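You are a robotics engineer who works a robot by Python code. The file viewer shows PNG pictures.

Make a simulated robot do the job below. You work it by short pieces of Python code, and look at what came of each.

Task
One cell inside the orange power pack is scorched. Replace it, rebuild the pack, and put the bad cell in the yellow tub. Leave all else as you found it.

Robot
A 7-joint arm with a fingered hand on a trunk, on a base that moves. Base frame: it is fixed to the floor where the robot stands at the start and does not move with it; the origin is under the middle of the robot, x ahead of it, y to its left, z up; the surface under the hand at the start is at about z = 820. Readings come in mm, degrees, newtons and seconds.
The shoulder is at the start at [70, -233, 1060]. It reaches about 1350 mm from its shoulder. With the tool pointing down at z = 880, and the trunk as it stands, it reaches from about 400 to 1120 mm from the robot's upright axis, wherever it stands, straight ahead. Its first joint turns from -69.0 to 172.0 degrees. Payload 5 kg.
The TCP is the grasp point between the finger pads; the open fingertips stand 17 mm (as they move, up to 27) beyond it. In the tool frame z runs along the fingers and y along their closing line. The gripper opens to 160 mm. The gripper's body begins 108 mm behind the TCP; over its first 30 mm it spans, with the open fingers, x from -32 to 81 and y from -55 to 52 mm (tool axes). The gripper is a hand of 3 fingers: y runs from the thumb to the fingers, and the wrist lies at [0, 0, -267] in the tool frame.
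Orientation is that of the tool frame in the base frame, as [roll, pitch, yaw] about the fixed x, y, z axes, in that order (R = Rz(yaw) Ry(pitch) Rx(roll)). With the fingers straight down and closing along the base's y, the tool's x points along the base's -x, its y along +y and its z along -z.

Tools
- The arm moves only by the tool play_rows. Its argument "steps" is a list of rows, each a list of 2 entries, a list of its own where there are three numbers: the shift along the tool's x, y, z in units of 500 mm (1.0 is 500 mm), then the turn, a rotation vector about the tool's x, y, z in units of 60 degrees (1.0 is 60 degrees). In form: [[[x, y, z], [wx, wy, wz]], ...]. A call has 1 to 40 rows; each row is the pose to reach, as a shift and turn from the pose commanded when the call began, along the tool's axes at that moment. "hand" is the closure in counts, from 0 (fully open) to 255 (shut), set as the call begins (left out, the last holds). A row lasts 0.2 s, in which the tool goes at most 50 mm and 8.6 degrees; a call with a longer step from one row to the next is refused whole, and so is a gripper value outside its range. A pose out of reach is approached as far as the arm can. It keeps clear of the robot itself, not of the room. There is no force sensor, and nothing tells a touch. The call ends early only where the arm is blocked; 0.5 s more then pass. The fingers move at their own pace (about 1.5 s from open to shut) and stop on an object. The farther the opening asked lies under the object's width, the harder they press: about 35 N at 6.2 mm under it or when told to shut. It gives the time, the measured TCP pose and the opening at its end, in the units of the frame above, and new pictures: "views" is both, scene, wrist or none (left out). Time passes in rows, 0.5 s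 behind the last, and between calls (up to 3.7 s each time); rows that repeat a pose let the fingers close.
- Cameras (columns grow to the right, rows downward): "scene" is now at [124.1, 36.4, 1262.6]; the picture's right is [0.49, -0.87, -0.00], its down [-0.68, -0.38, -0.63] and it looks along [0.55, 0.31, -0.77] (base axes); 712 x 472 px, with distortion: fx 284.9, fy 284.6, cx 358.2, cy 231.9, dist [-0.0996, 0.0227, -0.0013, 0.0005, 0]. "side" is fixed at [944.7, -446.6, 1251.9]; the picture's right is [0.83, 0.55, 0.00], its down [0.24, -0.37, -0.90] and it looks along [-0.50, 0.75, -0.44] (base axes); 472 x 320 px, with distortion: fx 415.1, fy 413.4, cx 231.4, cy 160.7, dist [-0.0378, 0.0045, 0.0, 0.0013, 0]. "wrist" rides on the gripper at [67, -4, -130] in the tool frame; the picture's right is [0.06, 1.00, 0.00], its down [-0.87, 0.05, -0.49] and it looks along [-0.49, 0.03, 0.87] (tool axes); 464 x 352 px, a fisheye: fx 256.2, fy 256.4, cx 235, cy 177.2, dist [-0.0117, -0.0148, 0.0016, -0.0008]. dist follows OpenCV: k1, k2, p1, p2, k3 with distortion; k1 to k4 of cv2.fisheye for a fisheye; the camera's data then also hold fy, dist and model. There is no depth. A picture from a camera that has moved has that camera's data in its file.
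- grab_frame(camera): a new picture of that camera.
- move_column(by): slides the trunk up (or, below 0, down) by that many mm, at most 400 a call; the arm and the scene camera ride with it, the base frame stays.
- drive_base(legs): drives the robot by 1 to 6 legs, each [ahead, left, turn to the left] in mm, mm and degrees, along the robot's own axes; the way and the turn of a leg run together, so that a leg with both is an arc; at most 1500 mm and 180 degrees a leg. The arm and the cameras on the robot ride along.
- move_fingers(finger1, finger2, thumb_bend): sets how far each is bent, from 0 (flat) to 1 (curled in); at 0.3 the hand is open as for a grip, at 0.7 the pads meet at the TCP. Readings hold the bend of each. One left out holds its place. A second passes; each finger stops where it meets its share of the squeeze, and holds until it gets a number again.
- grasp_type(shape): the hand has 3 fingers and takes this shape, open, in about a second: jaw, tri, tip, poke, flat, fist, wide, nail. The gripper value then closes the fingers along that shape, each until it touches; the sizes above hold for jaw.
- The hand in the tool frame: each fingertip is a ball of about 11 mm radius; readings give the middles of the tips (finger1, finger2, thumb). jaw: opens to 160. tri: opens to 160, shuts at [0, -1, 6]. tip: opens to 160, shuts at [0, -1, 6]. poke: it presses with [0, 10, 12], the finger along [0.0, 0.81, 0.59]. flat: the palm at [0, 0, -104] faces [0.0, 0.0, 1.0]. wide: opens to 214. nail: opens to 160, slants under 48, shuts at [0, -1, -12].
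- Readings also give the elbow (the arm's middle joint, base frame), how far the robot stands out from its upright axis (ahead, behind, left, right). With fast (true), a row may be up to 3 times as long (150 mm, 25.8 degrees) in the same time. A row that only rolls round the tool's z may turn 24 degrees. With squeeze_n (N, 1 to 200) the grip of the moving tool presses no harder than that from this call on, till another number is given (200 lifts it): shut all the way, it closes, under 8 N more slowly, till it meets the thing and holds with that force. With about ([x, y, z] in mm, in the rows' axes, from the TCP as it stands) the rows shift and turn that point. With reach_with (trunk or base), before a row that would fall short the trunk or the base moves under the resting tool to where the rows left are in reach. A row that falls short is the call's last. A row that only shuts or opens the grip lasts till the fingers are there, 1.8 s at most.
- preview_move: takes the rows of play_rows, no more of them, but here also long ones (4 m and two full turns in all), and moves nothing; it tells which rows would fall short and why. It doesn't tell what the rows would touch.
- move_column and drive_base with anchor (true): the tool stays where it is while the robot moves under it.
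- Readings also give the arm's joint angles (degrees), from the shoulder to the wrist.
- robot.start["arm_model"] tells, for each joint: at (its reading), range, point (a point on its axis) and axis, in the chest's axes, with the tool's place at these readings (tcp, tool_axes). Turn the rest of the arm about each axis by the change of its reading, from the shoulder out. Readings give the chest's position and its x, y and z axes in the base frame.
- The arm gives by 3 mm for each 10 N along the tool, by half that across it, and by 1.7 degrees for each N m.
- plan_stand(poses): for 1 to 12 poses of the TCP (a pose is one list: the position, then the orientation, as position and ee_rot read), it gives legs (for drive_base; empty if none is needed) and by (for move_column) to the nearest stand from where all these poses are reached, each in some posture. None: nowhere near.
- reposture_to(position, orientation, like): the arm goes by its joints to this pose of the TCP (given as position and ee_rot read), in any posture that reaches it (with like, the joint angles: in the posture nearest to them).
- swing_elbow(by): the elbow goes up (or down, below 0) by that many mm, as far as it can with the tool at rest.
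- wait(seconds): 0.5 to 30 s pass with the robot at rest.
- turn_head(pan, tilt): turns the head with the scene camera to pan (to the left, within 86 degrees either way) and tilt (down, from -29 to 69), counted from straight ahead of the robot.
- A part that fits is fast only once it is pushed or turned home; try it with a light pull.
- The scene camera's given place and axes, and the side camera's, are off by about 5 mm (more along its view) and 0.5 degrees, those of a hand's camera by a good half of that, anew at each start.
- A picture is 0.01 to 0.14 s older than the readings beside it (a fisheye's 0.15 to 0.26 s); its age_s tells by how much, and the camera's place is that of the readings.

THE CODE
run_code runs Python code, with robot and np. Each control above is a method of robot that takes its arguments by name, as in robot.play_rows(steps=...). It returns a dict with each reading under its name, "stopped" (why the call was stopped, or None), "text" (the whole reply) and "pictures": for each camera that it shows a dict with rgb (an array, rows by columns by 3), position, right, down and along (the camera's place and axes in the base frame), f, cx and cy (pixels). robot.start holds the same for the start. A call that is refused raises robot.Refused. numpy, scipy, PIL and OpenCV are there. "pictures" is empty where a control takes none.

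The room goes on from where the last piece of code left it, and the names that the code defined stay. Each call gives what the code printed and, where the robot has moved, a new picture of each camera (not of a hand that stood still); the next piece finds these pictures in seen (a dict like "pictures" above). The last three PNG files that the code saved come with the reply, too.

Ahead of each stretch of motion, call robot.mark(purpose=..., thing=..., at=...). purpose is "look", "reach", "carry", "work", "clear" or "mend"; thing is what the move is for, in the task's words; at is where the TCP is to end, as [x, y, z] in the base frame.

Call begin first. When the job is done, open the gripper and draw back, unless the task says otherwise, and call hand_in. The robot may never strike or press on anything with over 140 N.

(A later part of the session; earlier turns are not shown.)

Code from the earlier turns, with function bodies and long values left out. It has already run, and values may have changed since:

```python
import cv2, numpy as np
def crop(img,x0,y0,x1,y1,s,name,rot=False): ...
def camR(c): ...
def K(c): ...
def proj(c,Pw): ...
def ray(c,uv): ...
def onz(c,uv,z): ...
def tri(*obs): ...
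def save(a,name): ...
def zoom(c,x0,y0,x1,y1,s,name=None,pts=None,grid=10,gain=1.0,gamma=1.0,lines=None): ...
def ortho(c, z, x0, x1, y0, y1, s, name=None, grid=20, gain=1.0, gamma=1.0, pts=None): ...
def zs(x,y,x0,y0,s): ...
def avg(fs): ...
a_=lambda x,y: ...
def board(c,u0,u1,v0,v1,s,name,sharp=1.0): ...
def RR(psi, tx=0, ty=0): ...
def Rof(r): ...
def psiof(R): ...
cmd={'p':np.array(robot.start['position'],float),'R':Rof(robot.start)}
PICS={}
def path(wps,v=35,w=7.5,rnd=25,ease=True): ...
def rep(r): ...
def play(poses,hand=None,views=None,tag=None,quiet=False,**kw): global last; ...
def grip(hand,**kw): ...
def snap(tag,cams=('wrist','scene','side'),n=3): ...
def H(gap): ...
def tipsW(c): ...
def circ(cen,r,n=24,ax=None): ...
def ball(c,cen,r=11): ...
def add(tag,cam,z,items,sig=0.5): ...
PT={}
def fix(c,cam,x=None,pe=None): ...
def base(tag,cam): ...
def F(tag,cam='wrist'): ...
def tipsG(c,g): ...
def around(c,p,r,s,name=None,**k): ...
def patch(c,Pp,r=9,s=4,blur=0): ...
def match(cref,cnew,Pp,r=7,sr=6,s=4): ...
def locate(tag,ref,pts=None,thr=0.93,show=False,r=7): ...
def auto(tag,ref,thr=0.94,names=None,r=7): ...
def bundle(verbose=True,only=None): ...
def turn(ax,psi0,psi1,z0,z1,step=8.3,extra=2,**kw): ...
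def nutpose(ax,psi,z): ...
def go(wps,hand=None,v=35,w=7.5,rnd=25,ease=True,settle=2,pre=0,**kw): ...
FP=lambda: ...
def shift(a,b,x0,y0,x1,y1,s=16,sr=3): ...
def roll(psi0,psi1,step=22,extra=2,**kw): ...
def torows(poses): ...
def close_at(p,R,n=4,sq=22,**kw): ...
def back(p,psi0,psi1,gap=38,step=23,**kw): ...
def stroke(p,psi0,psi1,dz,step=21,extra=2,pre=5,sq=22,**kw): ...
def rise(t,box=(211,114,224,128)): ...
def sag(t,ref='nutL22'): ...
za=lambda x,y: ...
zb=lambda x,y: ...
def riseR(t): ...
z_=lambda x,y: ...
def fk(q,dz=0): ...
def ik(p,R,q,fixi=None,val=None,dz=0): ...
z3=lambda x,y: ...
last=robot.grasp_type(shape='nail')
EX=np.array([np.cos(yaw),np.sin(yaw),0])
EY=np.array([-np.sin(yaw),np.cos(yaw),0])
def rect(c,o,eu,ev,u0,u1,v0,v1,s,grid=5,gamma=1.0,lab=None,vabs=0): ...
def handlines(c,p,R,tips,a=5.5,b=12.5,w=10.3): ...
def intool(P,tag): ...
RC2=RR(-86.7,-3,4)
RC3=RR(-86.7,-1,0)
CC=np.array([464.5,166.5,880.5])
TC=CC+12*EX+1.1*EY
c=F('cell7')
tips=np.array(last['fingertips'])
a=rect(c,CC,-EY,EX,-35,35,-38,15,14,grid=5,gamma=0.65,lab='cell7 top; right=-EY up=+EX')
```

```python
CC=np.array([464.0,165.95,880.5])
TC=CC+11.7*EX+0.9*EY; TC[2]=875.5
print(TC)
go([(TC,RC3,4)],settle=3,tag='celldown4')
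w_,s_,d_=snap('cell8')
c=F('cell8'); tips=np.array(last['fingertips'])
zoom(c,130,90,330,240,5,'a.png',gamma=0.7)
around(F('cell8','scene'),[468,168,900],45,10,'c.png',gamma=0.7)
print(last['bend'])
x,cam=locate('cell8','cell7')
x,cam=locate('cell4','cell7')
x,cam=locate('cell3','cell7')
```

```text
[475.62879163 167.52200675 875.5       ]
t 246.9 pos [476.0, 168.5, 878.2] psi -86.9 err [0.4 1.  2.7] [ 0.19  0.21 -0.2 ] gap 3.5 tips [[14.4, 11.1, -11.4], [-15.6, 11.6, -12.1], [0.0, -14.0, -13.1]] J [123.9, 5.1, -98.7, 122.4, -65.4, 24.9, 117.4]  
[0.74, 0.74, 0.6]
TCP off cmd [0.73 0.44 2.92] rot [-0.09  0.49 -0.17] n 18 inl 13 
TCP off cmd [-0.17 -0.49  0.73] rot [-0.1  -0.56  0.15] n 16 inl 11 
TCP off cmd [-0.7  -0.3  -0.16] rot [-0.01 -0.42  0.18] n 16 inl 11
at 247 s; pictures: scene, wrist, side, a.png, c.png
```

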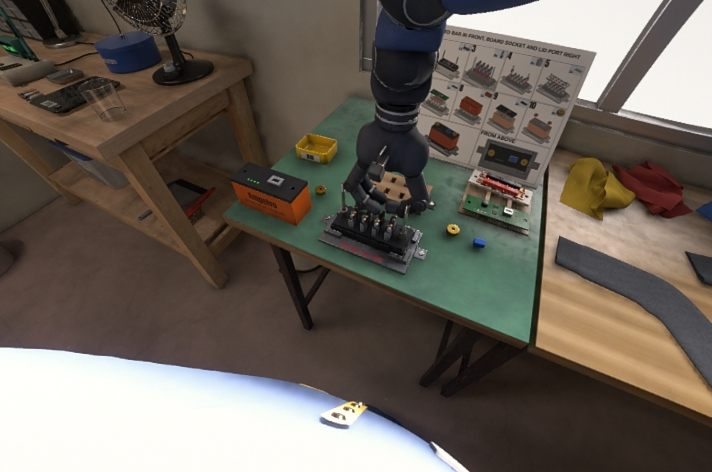

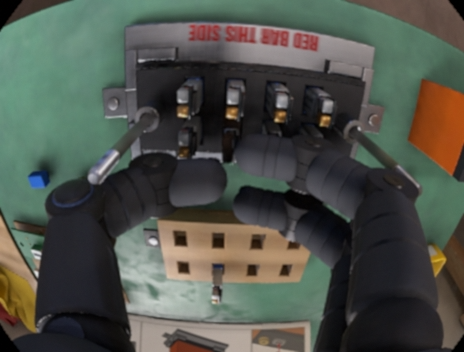

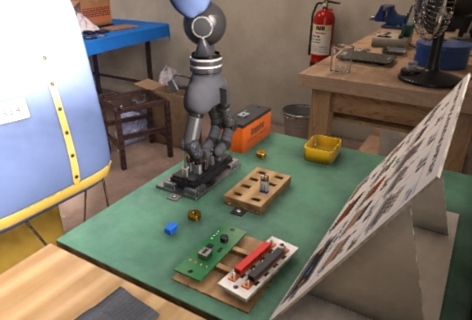

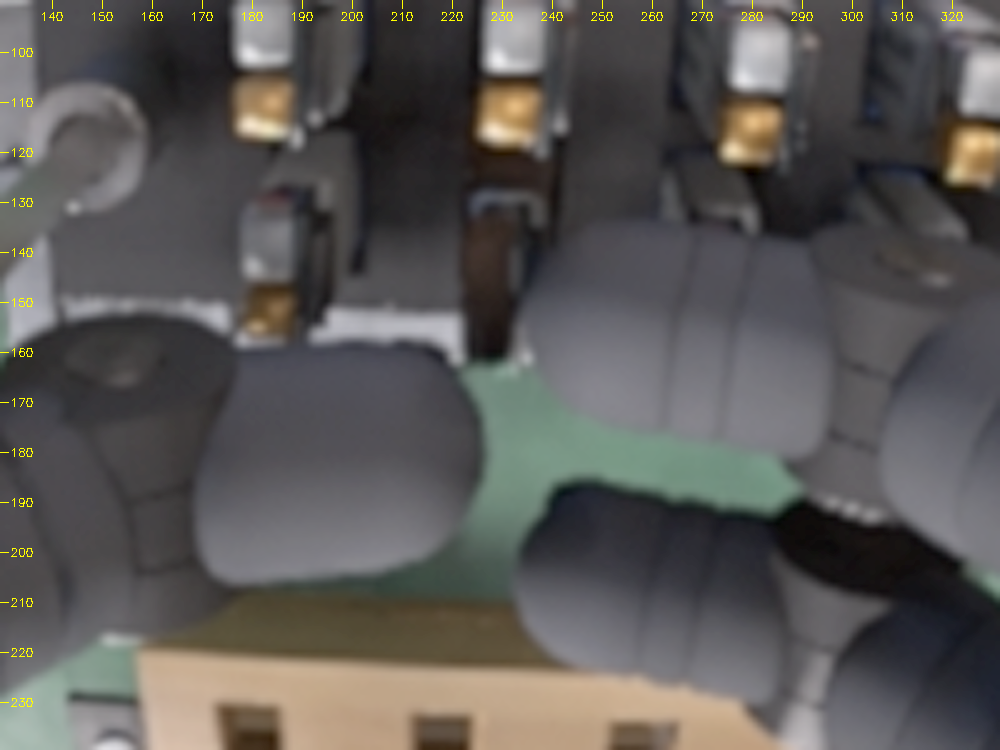

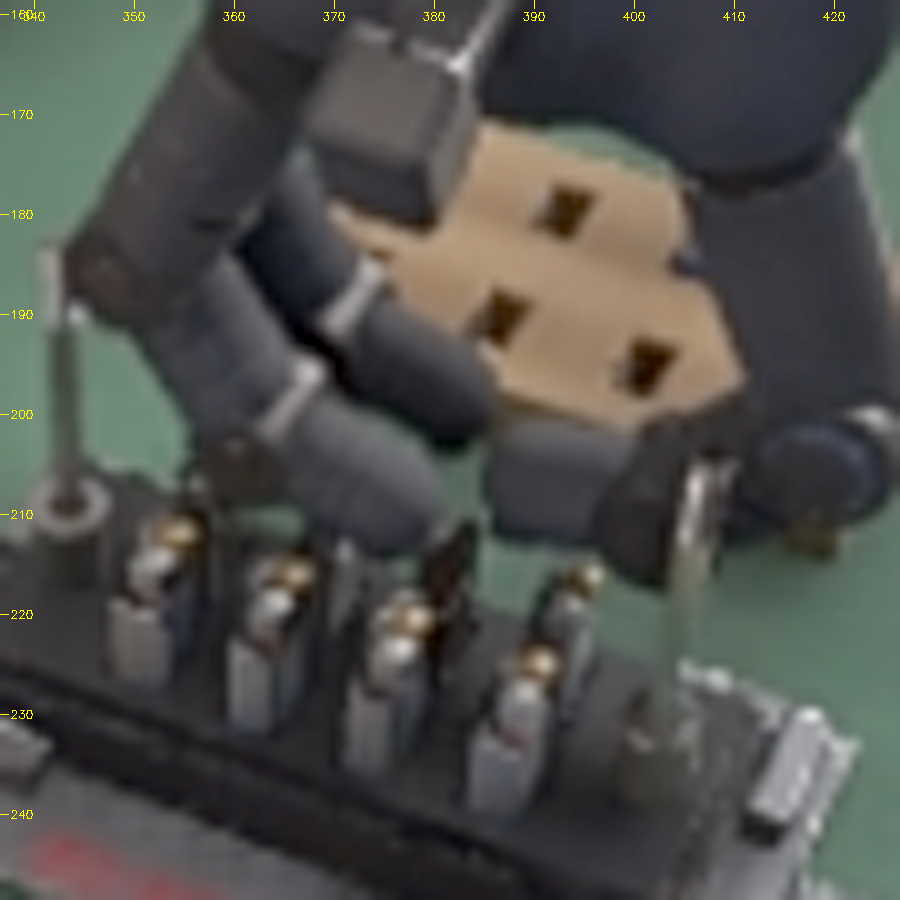

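```python
x,cam8=locate('cell8','cell7')
a=rect(cam8,np.array([464.5,166.5,880.5]),-EY,EX,-35,35,-38,15,14,grid=5,gamma=0.6,lab='cell8 top; right=-EY up=+EX'); save(a,'a.png')
ims=[around(F(t,'scene'),[464,172,880],24,11,gamma=0.65,grid=0) for t in ('cell7','cell8')]
ims2=[around(F(t,'side'),[468,172,875],24,11,gamma=0.8,grid=0) for t in ('cell7','cell8')]
save(np.vstack([np.hstack(ims),np.hstack(ims2)]),'b.png')
A=PICS['cell7']['wrist'];B=PICS['cell8']['wrist']
for nm,b in [('f1 tip',(245,138,290,178)),('f1 dist',(295,135,330,160)),('f1 mid',(372,168,425,200)),('f2 tip',(235,188,285,230)),('thumb',(170,160,226,208)),('th dist',(128,152,175,180))]:
    print(nm,shift(A,B,*b,4))
```

```text
TCP off cmd [0.73 0.44 2.92] rot [-0.09  0.49 -0.17] n 18 inl 13 
f1 tip (-1.75, -0.25)
f1 dist (-1.0, 0.5)
f1 mid (-1.0, 0.0)
f2 tip (1.0, 0.25)
thumb (-0.75, 0.25)
th dist (-0.75, 0.0)
at 247 s; pictures: a.png, b.png
```

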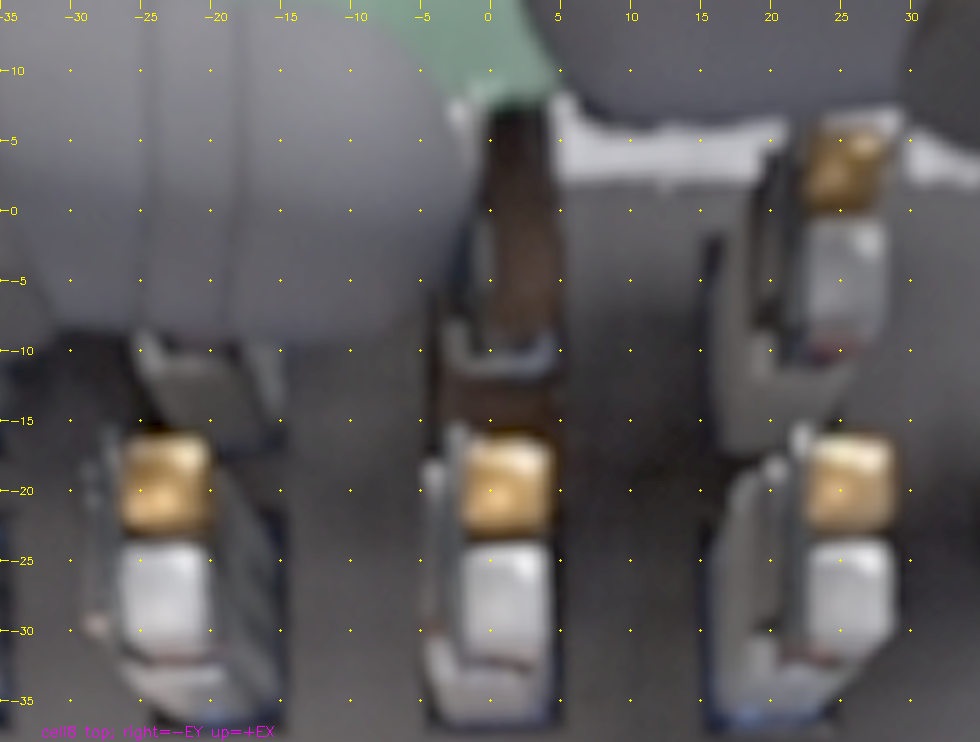

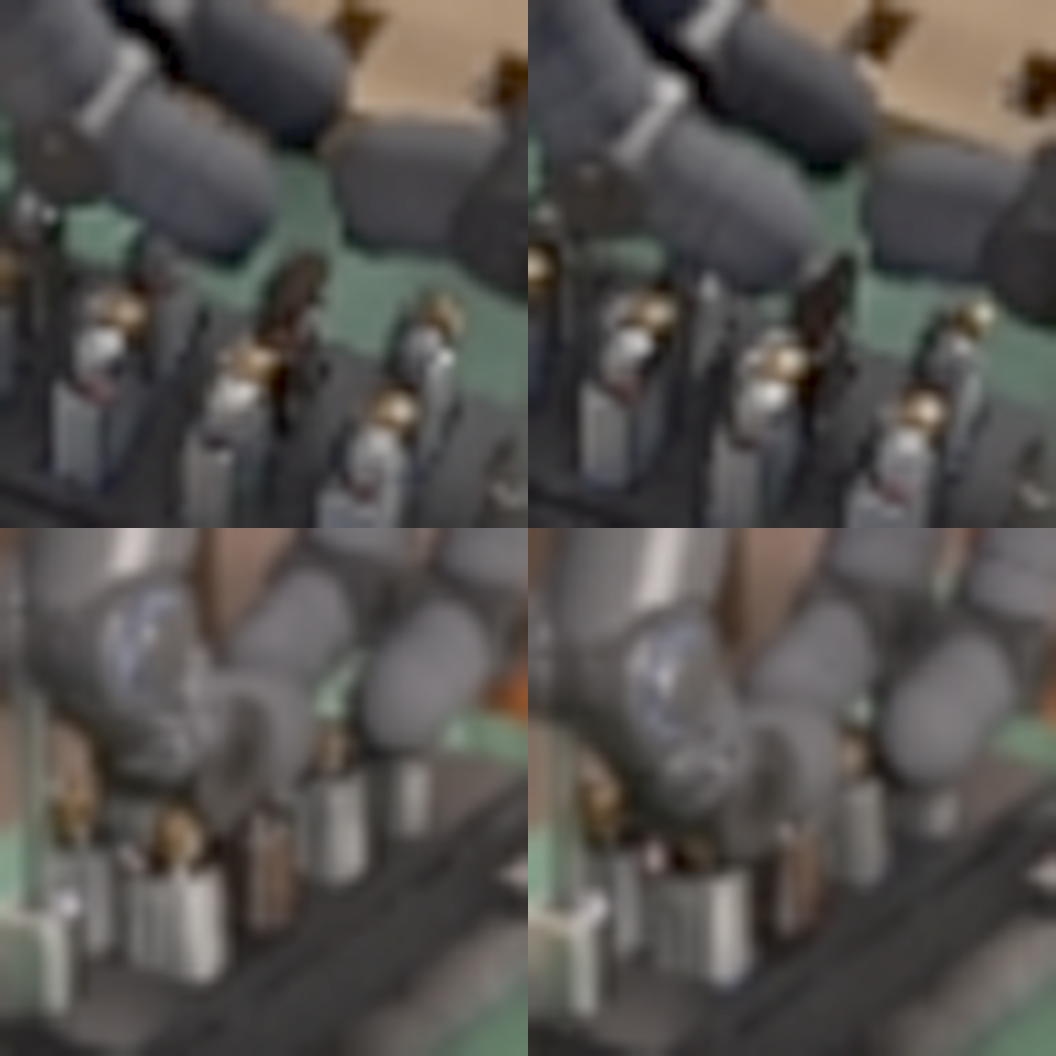

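```python
print([ (j['at'],j['range']) for j in robot.start['arm_model']['joints']] if 'joints' in robot.start['arm_model'] else robot.start['arm_model'])
for ty in (25,35,45,50):
    R_=RR(-86.7,0,ty)
    rows=torows([(np.array([476,167.5,890.]),RC3),(np.array([476,167.5,890.]),R_),(np.array([474,167.5,873.]),R_),(np.array([474,167.5,915.]),R_),(np.array([574,201,915.]),R_),(np.array([574,201,866.]),R_)])
    r=robot.preview_move(steps=rows); print(ty,r['text'][:700]); print()
```

```text
{'at': [131.42, 10.59, -102.61, 93.44, -83.69, 40.08, 80.49], 'range': [[-66.0, 170.0], [-23.0, 147.0], [-147.0, 147.0], [2.0, 144.0], [-84.0, 84.0], [-115.0, 115.0], [-172.0, 172.0]], 'point': [[65.4, -143.4, 1.1], [65.4, -231.3, 1.2], [189.1, -262.1, 111.4], [488.2, -297.8, 366.7], [616.0, 108.3, 355.3], [676.4, 98.1, 283.7], [676.8, 98.0, 228.7]], 'axis': [[0.0, -1.0, 0.0018], [0.6649, -0.0013, -0.7469], [0.7342, -0.1827, 0.6539], [-0.6189, 0.216, 0.7552], [0.7497, -0.1248, 0.65], [0.1652, 0.9863, -0.0012], [0.0077, -0.0025, -1.0]], 'slides': [False, False, False, False, False, False, False], 'tcp': [678.4, 97.4, 17.0], 'tool_axes': [[-1.0, -0.0001, -0.0077], [-0.0001, 1.0, -0.0025], [0.0077, -0.0025, -1.0]]}
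25 every row is in reach
fingertips at the last pose, as now bent (base frame): [[564.0, 212.0, 884.0], [592.0, 214.0, 872.0], [580.0, 188.0, 879.0]]

35 every row is in reach
fingertips at the last pose, as now bent (base frame): [[568.0, 212.0, 886.0], [592.0, 214.0, 869.0], [582.0, 188.0, 878.0]]

45 every row is in reach
fingertips at the last pose, as now bent (base frame): [[571.0, 212.0, 886.0], [592.0, 214.0, 865.0], [584.0, 188.0, 877.0]]

50 every row is in reach
fingertips at the last pose, as now bent (base frame): [[572.0, 212.0, 886.0], [592.0, 214.0, 864.0], [584.0, 188.0, 876.0]]
at 247 s; pictures: scene, wrist, side
```

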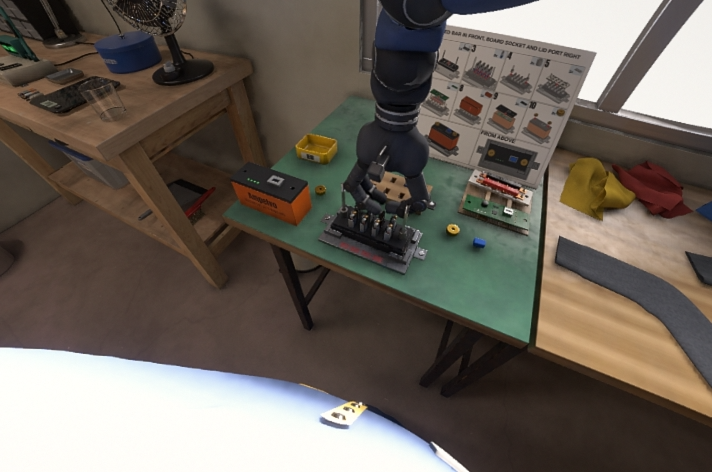

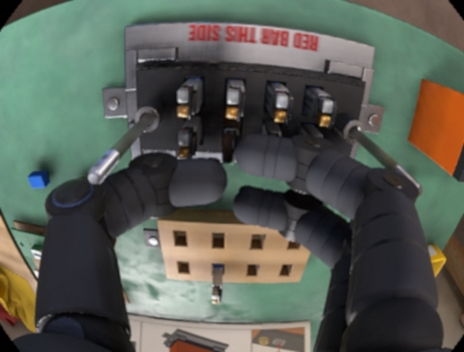

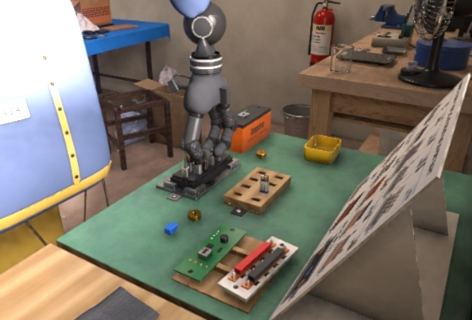

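```python
RL=RR(-86.7,0,50)
TL=CC+5.2*EX+0.8*EY; TL[2]=870.9
pre=TL-14*RL[:,2]
print(TL,pre)
robot.mark(purpose="mend",thing="scorched cell",at=TL.round(1).tolist())
go([((477,167.5,885),RR(-86.7,-0.5,3),5),(pre+[0,0,2],RR(-86.7,0,35),8),(pre,RL,8)],hand=252,w=7.5,rnd=3,settle=4,tag='celllean')
w_,s_,d_=snap('cell9')
c=F('cell9'); tips=np.array(last['fingertips'])
zoom(c,130,70,330,240,5,'a.png',gamma=0.7,lines=handlines(c,cmd['p'],cmd['R'],tips,a=6,b=11,w=8.4))
a=rect(c,np.array([464.0,165.95,881.6]),-EY,EX,-35,35,-38,15,14,grid=5,gamma=0.65,lab='cell9 top; right=-EY up=+EX'); save(a,'b.png')
around(F('cell9','side'),[475,168,890],45,10,'c.png',gamma=0.8)
print(last['bend'])
```

```text
[469.14532622 167.04800639 870.9       ] [479.85216504 167.66535884 879.89902654]
t 249.6 pos [479.9, 168.5, 882.8] psi -86.8 err [0.  0.8 2.9] [-0.13 -0.01 -0.15] gap 0.3 tips [[15.4, 13.0, -10.5], [-14.6, 3.8, -15.4], [0.0, -10.9, -13.6]] J [112.2, 3.5, -107.6, 97.8, -68.5, 69.6, 93.2]  
[0.73, 0.77, 0.85]
at 250 s; pictures: scene, wrist, side, a.png, b.png, c.png
```

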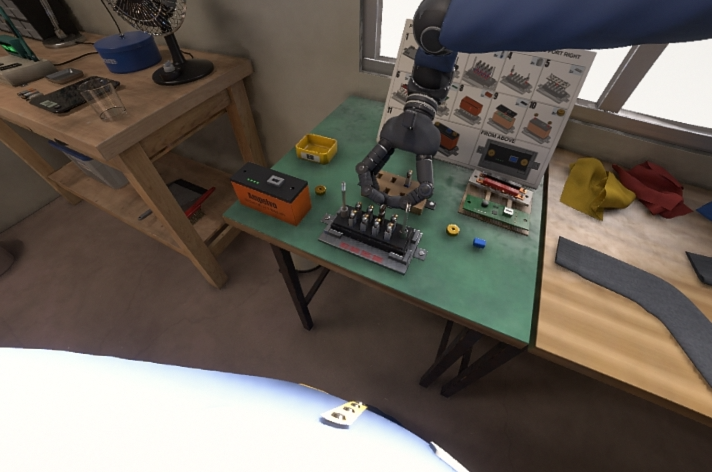

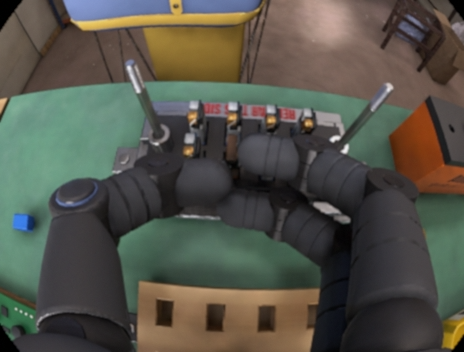

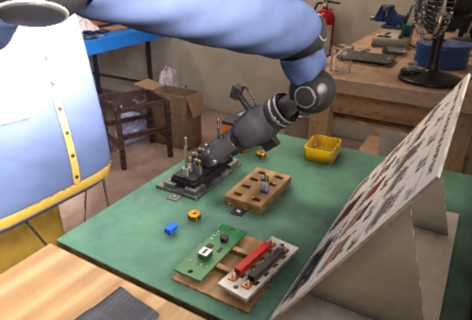

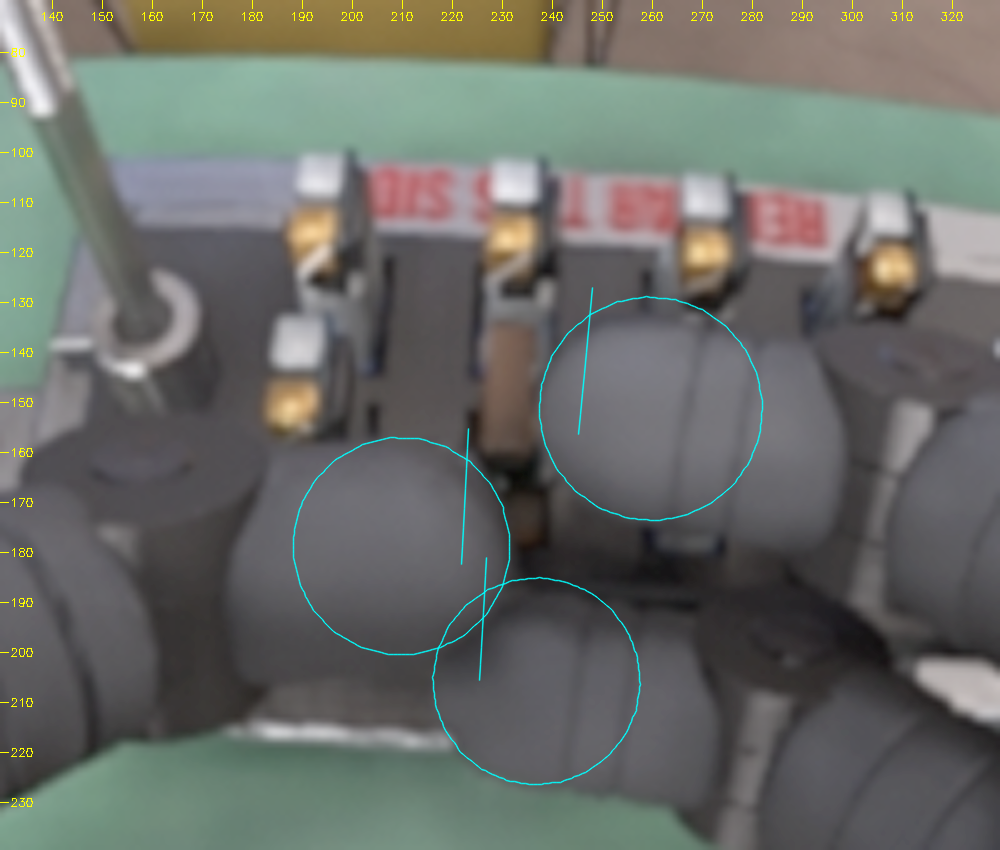

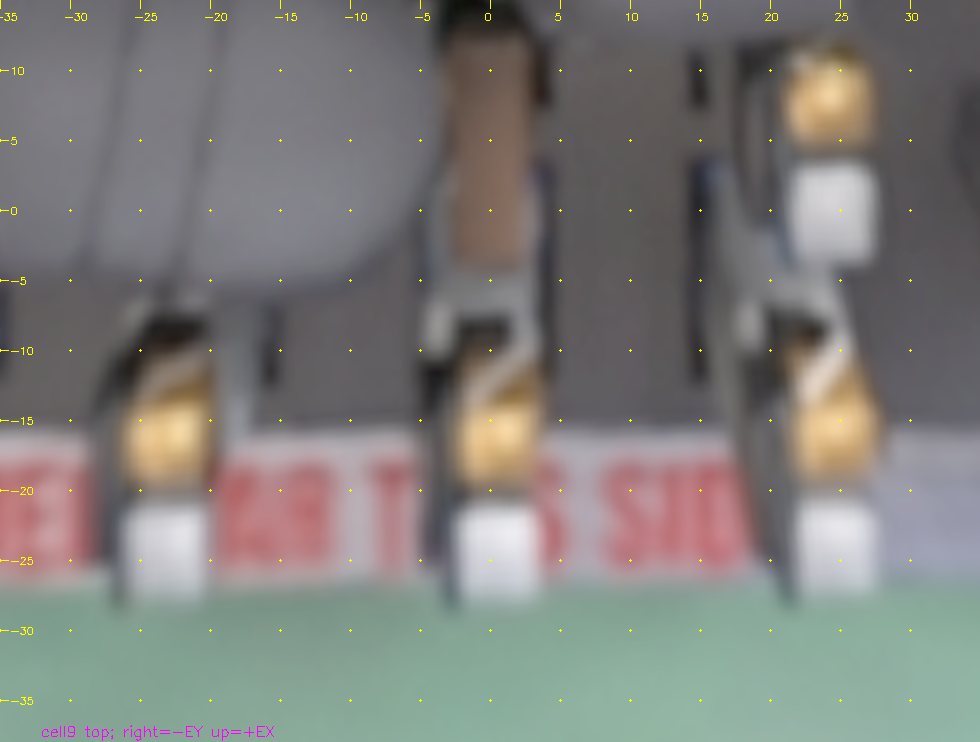

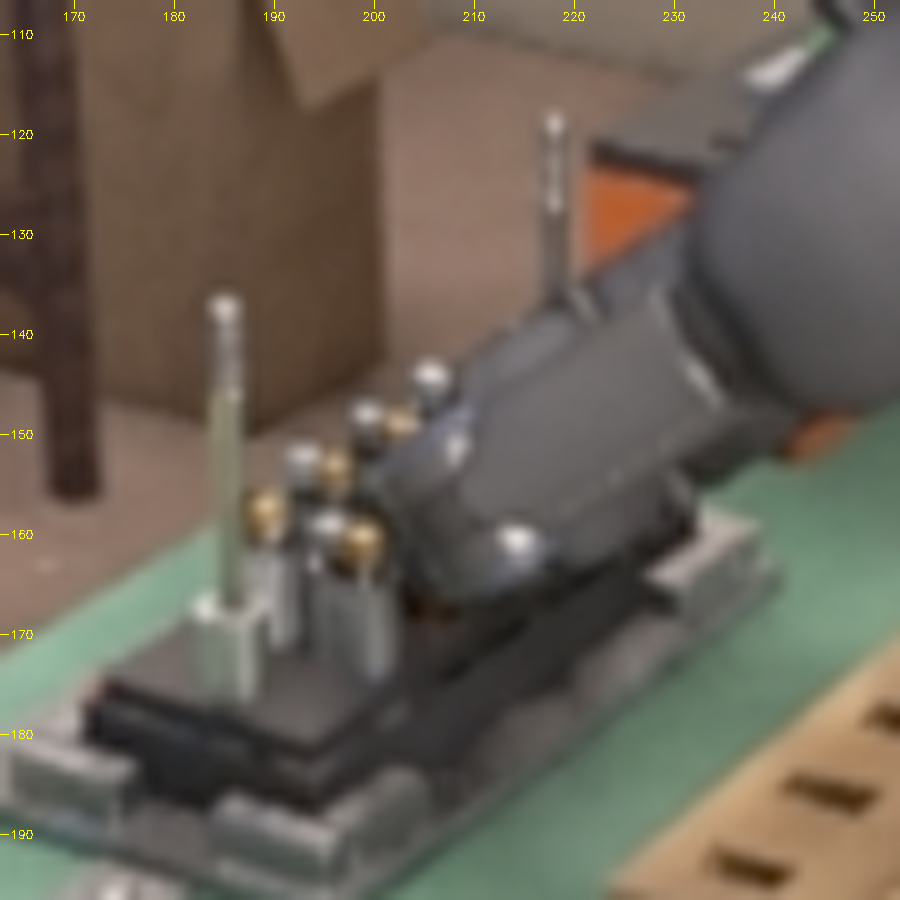

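```python
print({k:np.round(v,1).tolist() for k,v in PT.items()})
x,cam9=locate('cell9','cell7',show=True,thr=0.85)
x,cam9b=locate('cell9','cell1',show=True,thr=0.85)
zoom(F('cell9'),0,0,464,352,2,'a.png',grid=40,pts=np.array(list(PT.values())))
```

```text
{'boltR': [459.0, 76.5, 824.2], 'hB1': [610.0, 135.7, 839.7], 'hB3': [606.1, 203.5, 840.0], 'hB4': [604.5, 237.2, 840.3], 'hF1': [570.2, 133.7, 839.5], 'hF2': [568.4, 167.6, 839.8], 'hF3': [566.3, 201.1, 840.0], 'hF4': [564.7, 235.2, 840.2], 'led1': [435.6, 188.7, 920.8], 'led2': [434.9, 196.8, 920.7], 'led3': [434.5, 204.8, 920.8], 'led4': [434.1, 212.6, 921.1], 'lidBL': [478.4, 253.8, 920.4], 'lidBR': [486.3, 104.3, 919.7], 'lidFL': [418.5, 251.1, 920.3], 'lidFR': [427.7, 100.7, 919.5], 'nutL': [449.4, 237.4, 934.5], 'nutR': [456.4, 117.1, 934.5], 'plug': [454.3, 156.3, 937.2], 'rackBL': [623.1, 257.9, 839.9], 'rackBR': [631.3, 117.9, 839.6], 'rboltL': [582.4, 267.3, 827.5], 'rboltR': [592.2, 103.9, 825.0], 'restBL': [729.5, 53.1, 823.8], 'restBR': [737.9, -95.9, 822.5], 'restFL': [600.0, 46.1, 823.1], 'restFR': [608.4, -103.2, 823.0], 'baseBRb': [501.1, 93.3, 819.6], 'rackFL': [543.4, 252.9, 841.3], 'rackFR': [551.0, 114.1, 839.0], 'rackFRb': [551.4, 114.9, 820.7], 'railLBl': [726.9, 6.9, 833.2], 'railLBr': [727.4, -1.6, 832.2], 'railLFl': [608.1, -0.1, 834.0], 'railLFr': [608.6, -9.4, 833.0], 'railRFl': [610.5, -48.0, 833.9], 'railRFr': [611.1, -57.3, 833.3]}
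TCP off cmd [-1.92 -0.61  0.3 ] rot [-0.12 -0.01  0.09] n 3 inl 2 {'hF1': 0.2, 'hF2': 0.6, 'hF3': 0.2}
TCP off cmd [-2.71 -0.64  1.88] rot [-0.05 -0.01  0.24] n 2 inl 2 {'hF1': 0.1, 'hF2': 0.1}
at 250 s; pictures: a.png
```

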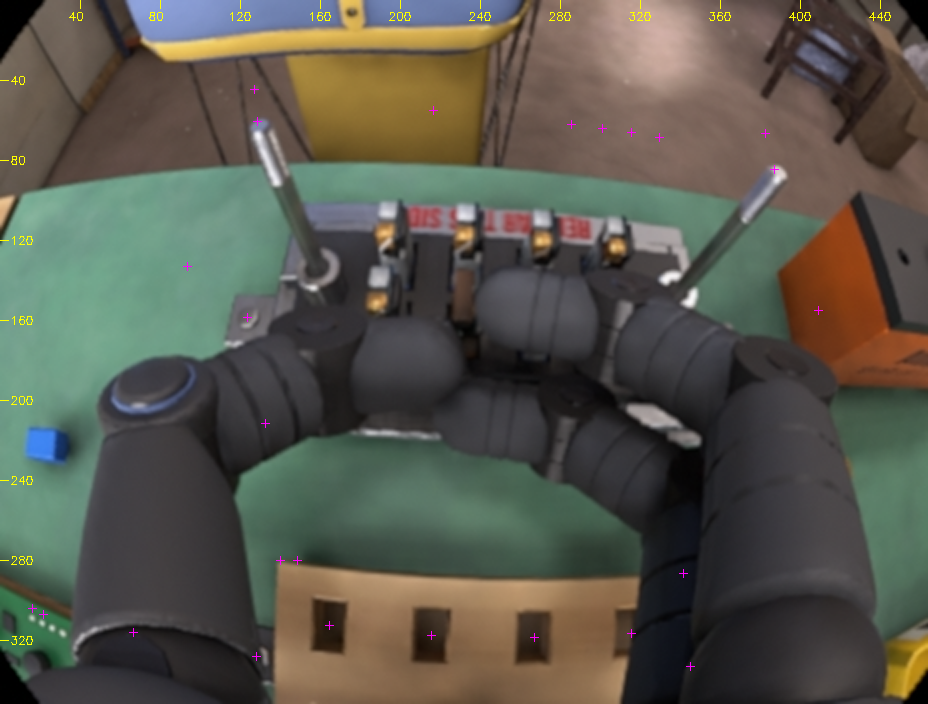

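```python
def hl(tag,c,off=(0,0,0)):
    b=PICS[tag]['wrist']; return [ball(c,b['cp']+np.array(off)+b['cR']@t) for t in b['tips']]
cells=[np.array([464.0,165.95,881.6])+i*24*EY+j*24*EX for i in(-1,0,1,2) for j in (-1,0)]
def boxl(p,l=7.5,t=4.2): return [p+a*l*EX+b*t*EY for a,b in((1,1),(1,-1),(-1,-1),(-1,1),(1,1))]
ims=[]
for t in ('cell7','cell9'):
    c=F(t,'scene'); ims.append(around(c,[470,168,895],32,9,gamma=0.6,lines=hl(t,c)+[boxl(p) for p in cells]))
ims2=[]
for t in ('cell7','cell9'):
    c=F(t,'scene'); ims2.append(around(c,[470,168,895],32,9,gamma=0.6))
save(np.vstack([np.hstack(ims),np.hstack(ims2)]),'a.png')
ims=[]
for t in ('cell7','cell9'):
    c=F(t); ims.append(zoom(c,160,85,300,235,4,gamma=0.7,lines=hl(t,c)+[boxl(p) for p in cells]))
save(np.hstack(ims),'b.png')
for t in ('cell7','cell9'): print(PICS[t]['scene']['position'],PICS[t]['scene']['along'], PICS[t]['wrist']['position'], F(t)['position'])
```

```text
[ 123.7   36.6 1263.4] [ 0.5502  0.3127 -0.7743] [ 411.2  159.  1014. ] [ 411.07239224  159.67953332 1008.59139001]
[ 124.2   37.  1263.4] [ 0.5498  0.3126 -0.7746] [ 538.7  167.  1015.8] [ 533.53989339  168.10680581 1010.70154927]
at 250 s; pictures: a.png, b.png
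```

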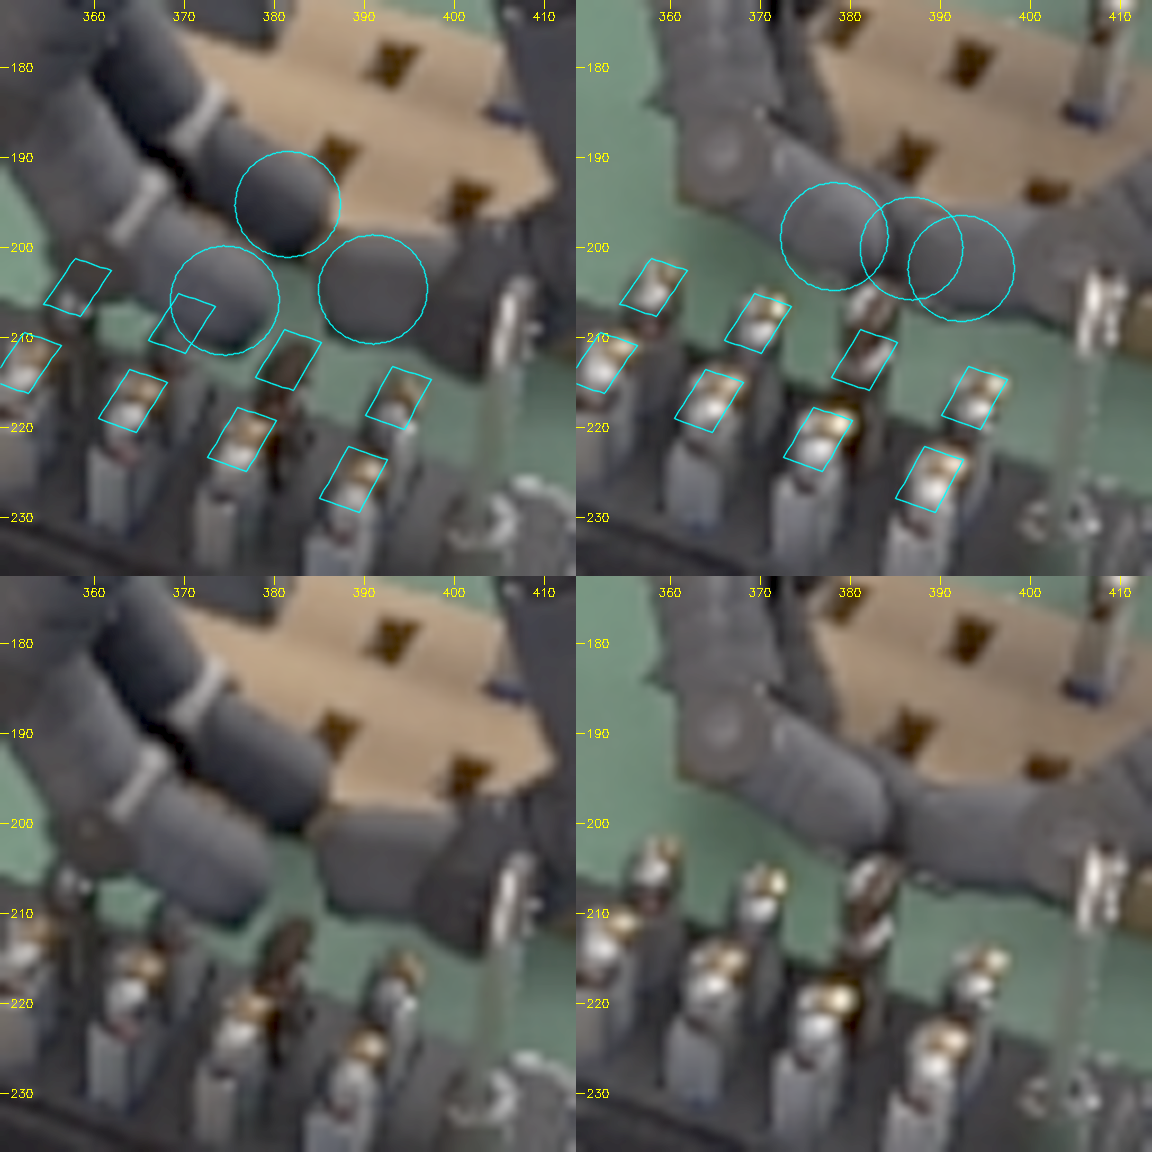

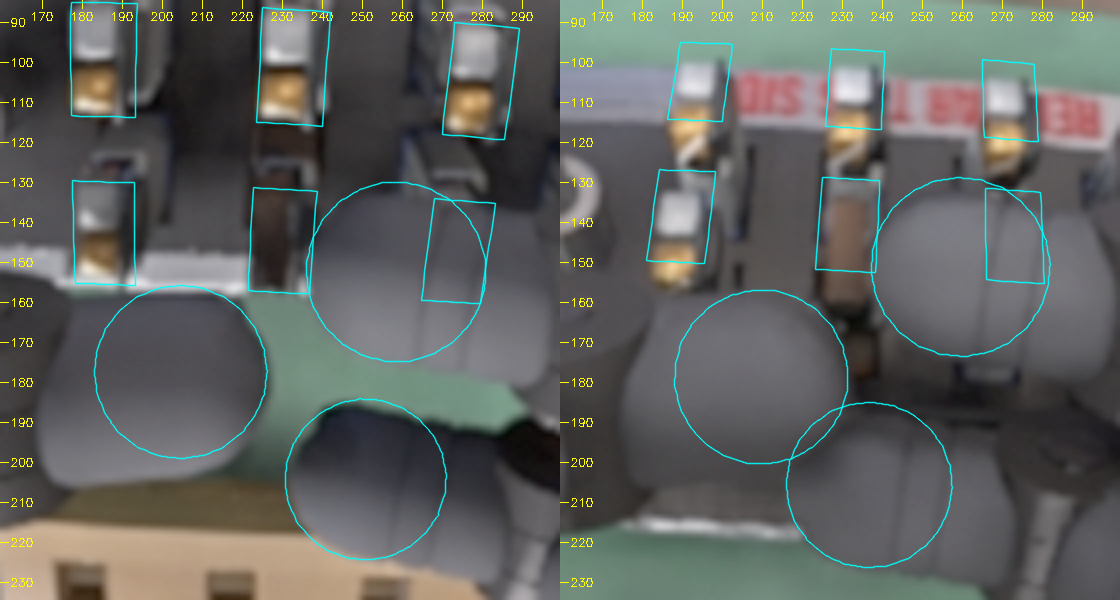

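```python
cw=F('cell9'); cs_=F('cell9','scene')
zoom(cs_,366,190,400,235,22,'a.png',gamma=0.7,grid=5)
zoom(cw,205,120,265,195,13,'b.png',gamma=0.6,grid=5)
for uw,us in [((232.3,135),(380.3,209.3)),((231,159),(383,204)),((232.2,117.5),(378.7,219.5)),((232.5,106),(376.5,222)),((187.5,150.5),(395.7,215.2)),((189.5,137.5),(393.7,218))]:
    print(tri((cw,np.array(uw)),(cs_,np.array(us))))
ims=[around(F(t,'side'),[468,168,875],26,11,gamma=0.8,grid=0) for t in ('cell7','cell9')]
save(np.hstack(ims),'c.png')
```

```text
(array([464. , 167.5, 888.8]), [[2.6, -0.5], [0.8, 0.2]])
(array([478.4, 168.6, 889.1]), [[3.4, -0.7], [1.0, 0.2]])
(array([447.3, 164.1, 879.8]), [[-0.9, 0.2], [-0.3, -0.1]])
(array([439.2, 163.9, 880.9]), [[-0.0, 0.0], [-0.0, -0.0]])
(array([472.3, 141.3, 879.4]), [[-0.4, 0.1], [-0.1, -0.0]])
(array([463.9, 141.3, 879.8]), [[-0.0, 0.0], [-0.0, -0.0]])
at 250 s; pictures: a.png, b.png, c.png
```

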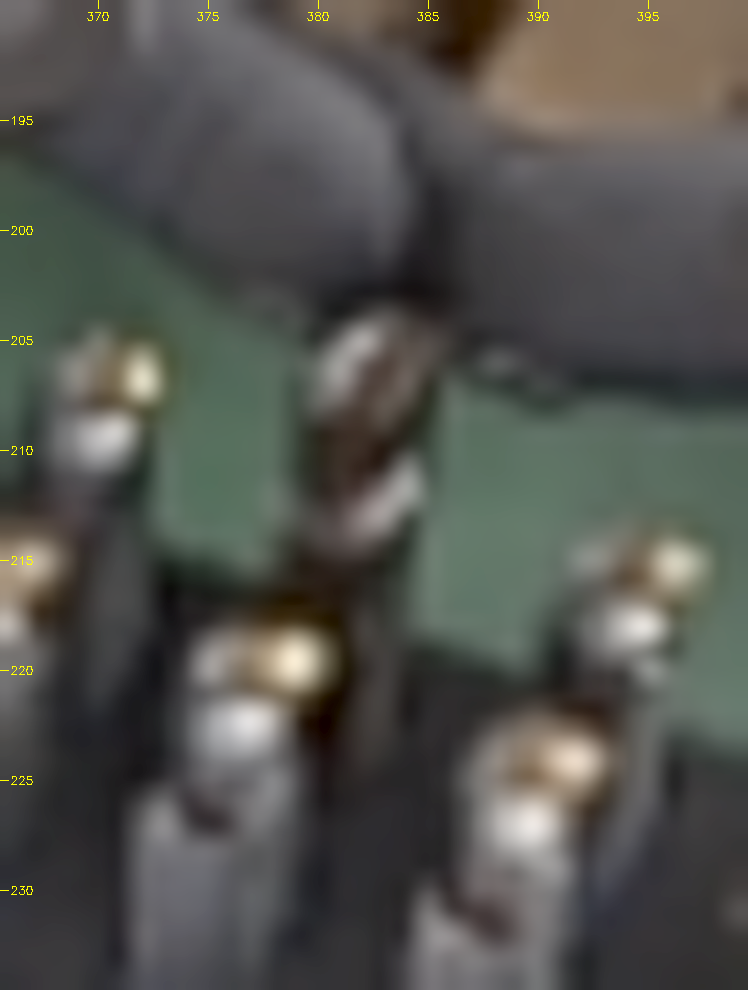

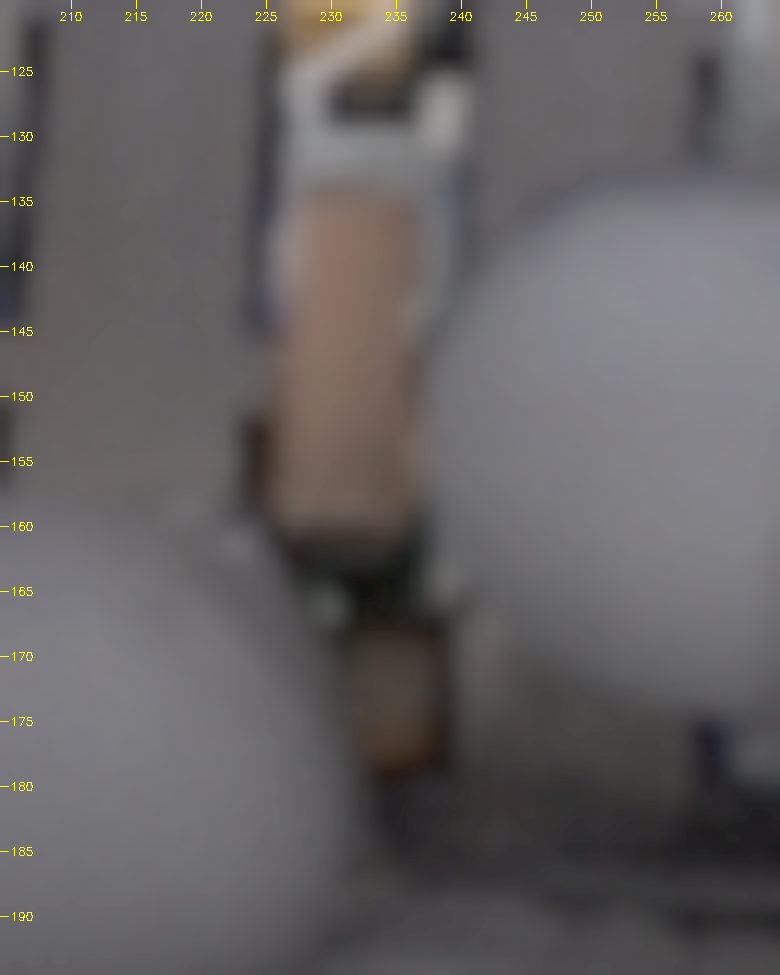

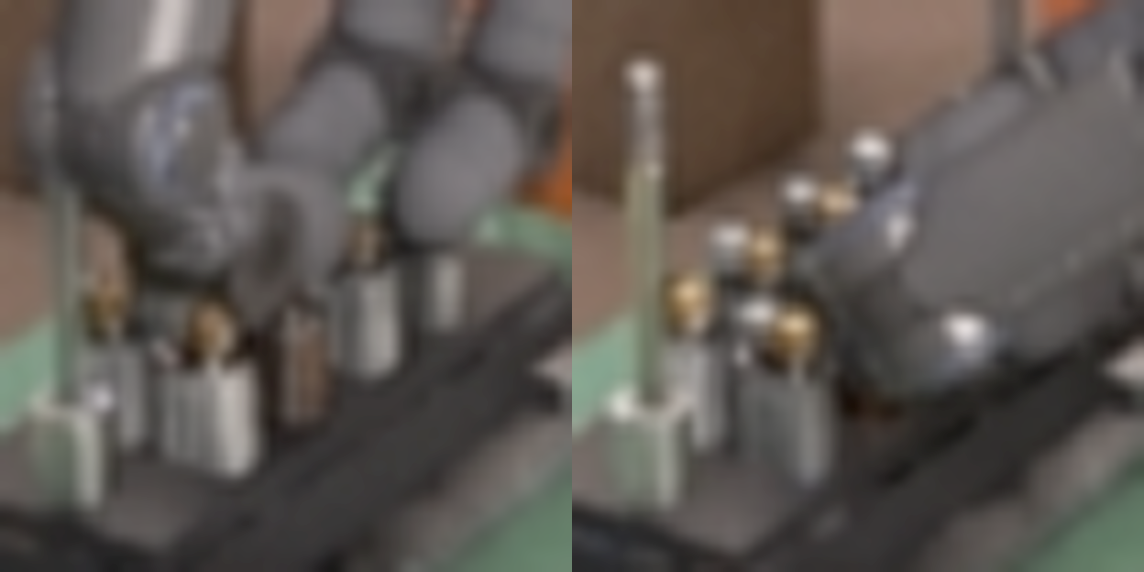

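```python
A=PICS['cell7']['scene'];B=PICS['cell9']['scene']
for nm,b in [('studL low',(336,195,350,218)),('studR top',(403,203,411,214)),('spacerR',(396,224,412,238)),('tray front',(335,225,400,245)),('front cells',(346,210,396,240)),('jig text',(338,240,385,262)),('housing',(235,165,305,215)),('board',(465,205,525,232)),('plug',(440,218,492,252))]:
    print(nm,shift(A,B,*b,3))
A=PICS['cell7']['side'];B=PICS['cell9']['side']
for nm,b in [('tray R end',(168,172,200,190)),('spacerR',(180,163,191,178)),('cell BR',(192,162,202,175)),('jig',(155,183,200,202)),('rack',(222,185,262,215))]:
    print('side',nm,shift(A,B,*b,3))
ims=[around(F(t,'scene'),[452,178,870],62,5,gamma=0.7,grid=0) for t in ('cell7','cell9')]
ims2=[around(F(t,'side'),[452,178,870],52,6,gamma=0.7,grid=0)[:620,:620] for t in ('cell7','cell9')]
save(np.vstack([np.hstack(ims),np.hstack(ims2)]),'a.png')
```

```text
studL low (0.33, -0.33)
studR top (1.0, -1.33)
spacerR (0.33, -0.33)
tray front (0.33, -0.33)
front cells (0.67, -0.67)
jig text (0.0, 0.0)
housing (0.0, 0.0)
board (0.0, 0.0)
plug (0.0, 0.0)
side tray R end (0.33, 0.0)
side spacerR (0.67, 0.33)
side cell BR (0.67, 1.0)
side jig (0.0, 0.0)
side rack (0.0, 0.0)
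at 250 s; pictures: a.png
```

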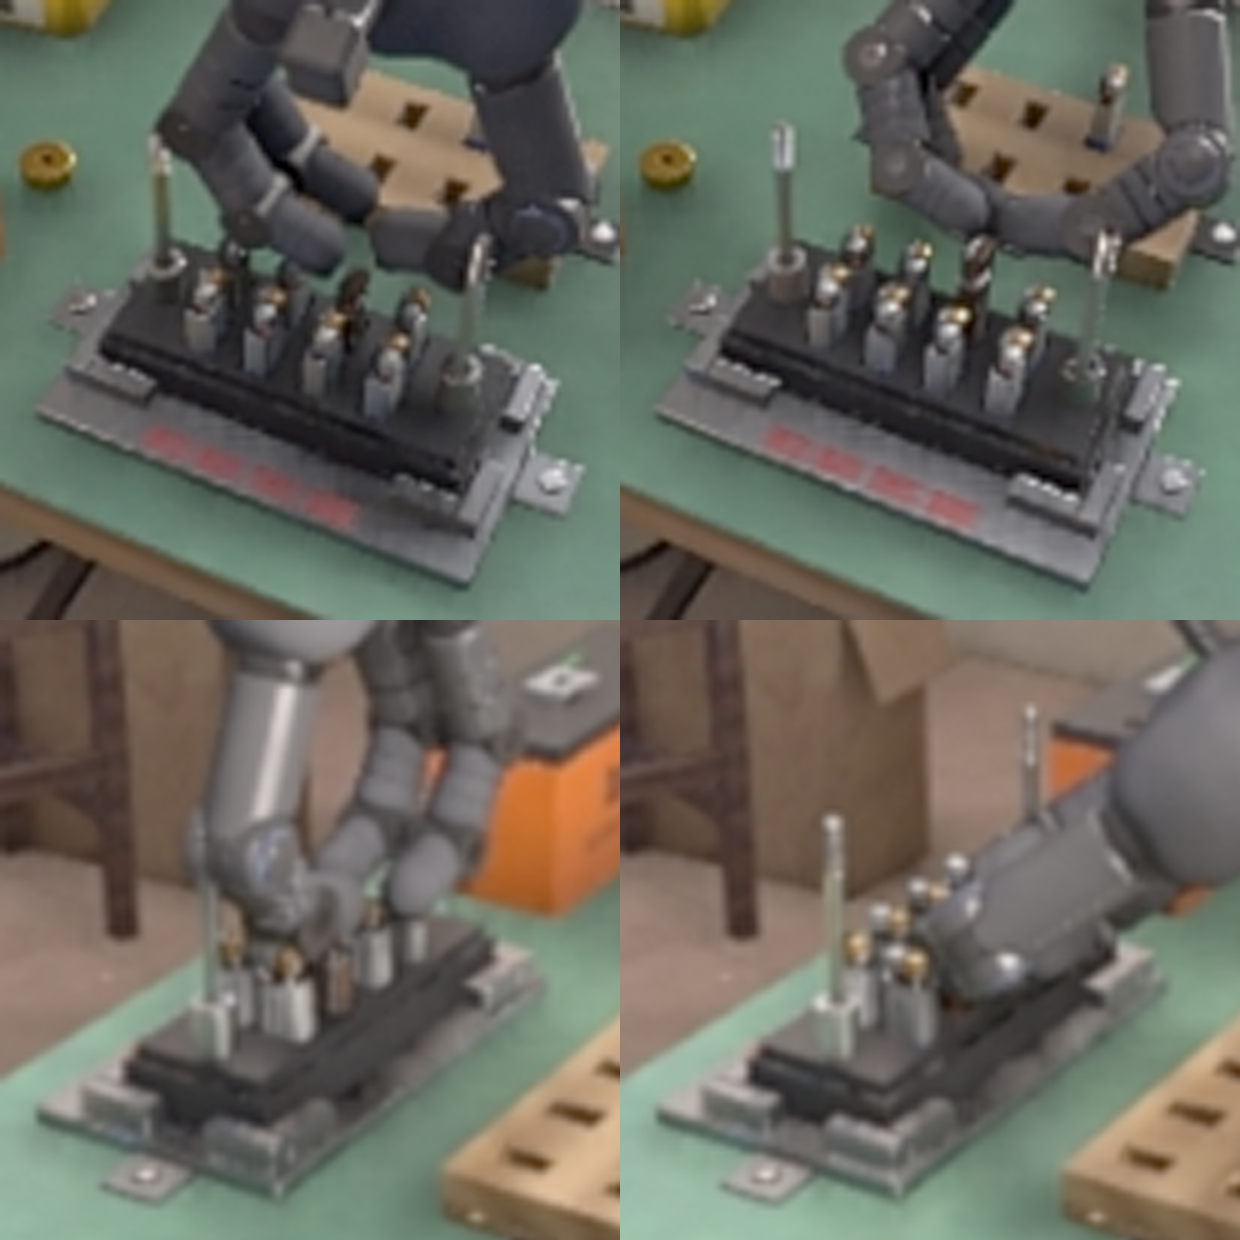

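```python
p0=cmd['p'].copy()
p1=p0-4.3*EX-0.3*EY+[0,0,0.5]
robot.mark(purpose="work",thing="scorched cell",at=(p1+[0,0,5]).round(1).tolist())
go([(p1,RL,2.5),(p1+[0,0,5],RL,3)],rnd=1.5,settle=3,tag='cellup1')
w_,s_,d_=snap('cell10')
cw=F('cell10'); cs_=F('cell10','scene')
zoom(cw,160,85,300,235,6,'a.png',gamma=0.6)
around(cs_,[460,172,880],45,10,'b.png',gamma=0.65)
A=PICS['cell7']['scene'];B=PICS['cell10']['scene']
for nm,b in [('studL low',(336,195,350,218)),('studR top',(403,203,411,214)),('spacerR',(396,224,412,238)),('tray front',(335,225,400,245)),('front cells',(346,210,396,240)),('jig text',(338,240,385,262))]:
    print(nm,shift(A,B,*b,3))
```

```text
t 251.1 pos [474.6, 168.2, 886.8] psi -86.8 err [-1.   1.1  1.4] [-0.13 -0.01 -0.15] gap 0.3 tips [[15.0, 11.5, -10.5], [-14.6, 3.8, -15.4], [0.3, -11.3, -13.1]] J [112.2, 3.8, -106.7, 98.5, -68.7, 69.3, 94.0]  
studL low (0.0, 0.0)
studR top (0.33, 0.33)
spacerR (-3.0, 0.67)
tray front (0.0, 0.0)
front cells (0.33, -0.33)
jig text (0.0, 0.0)
at 251 s; pictures: scene, wrist, side, a.png, b.png
```

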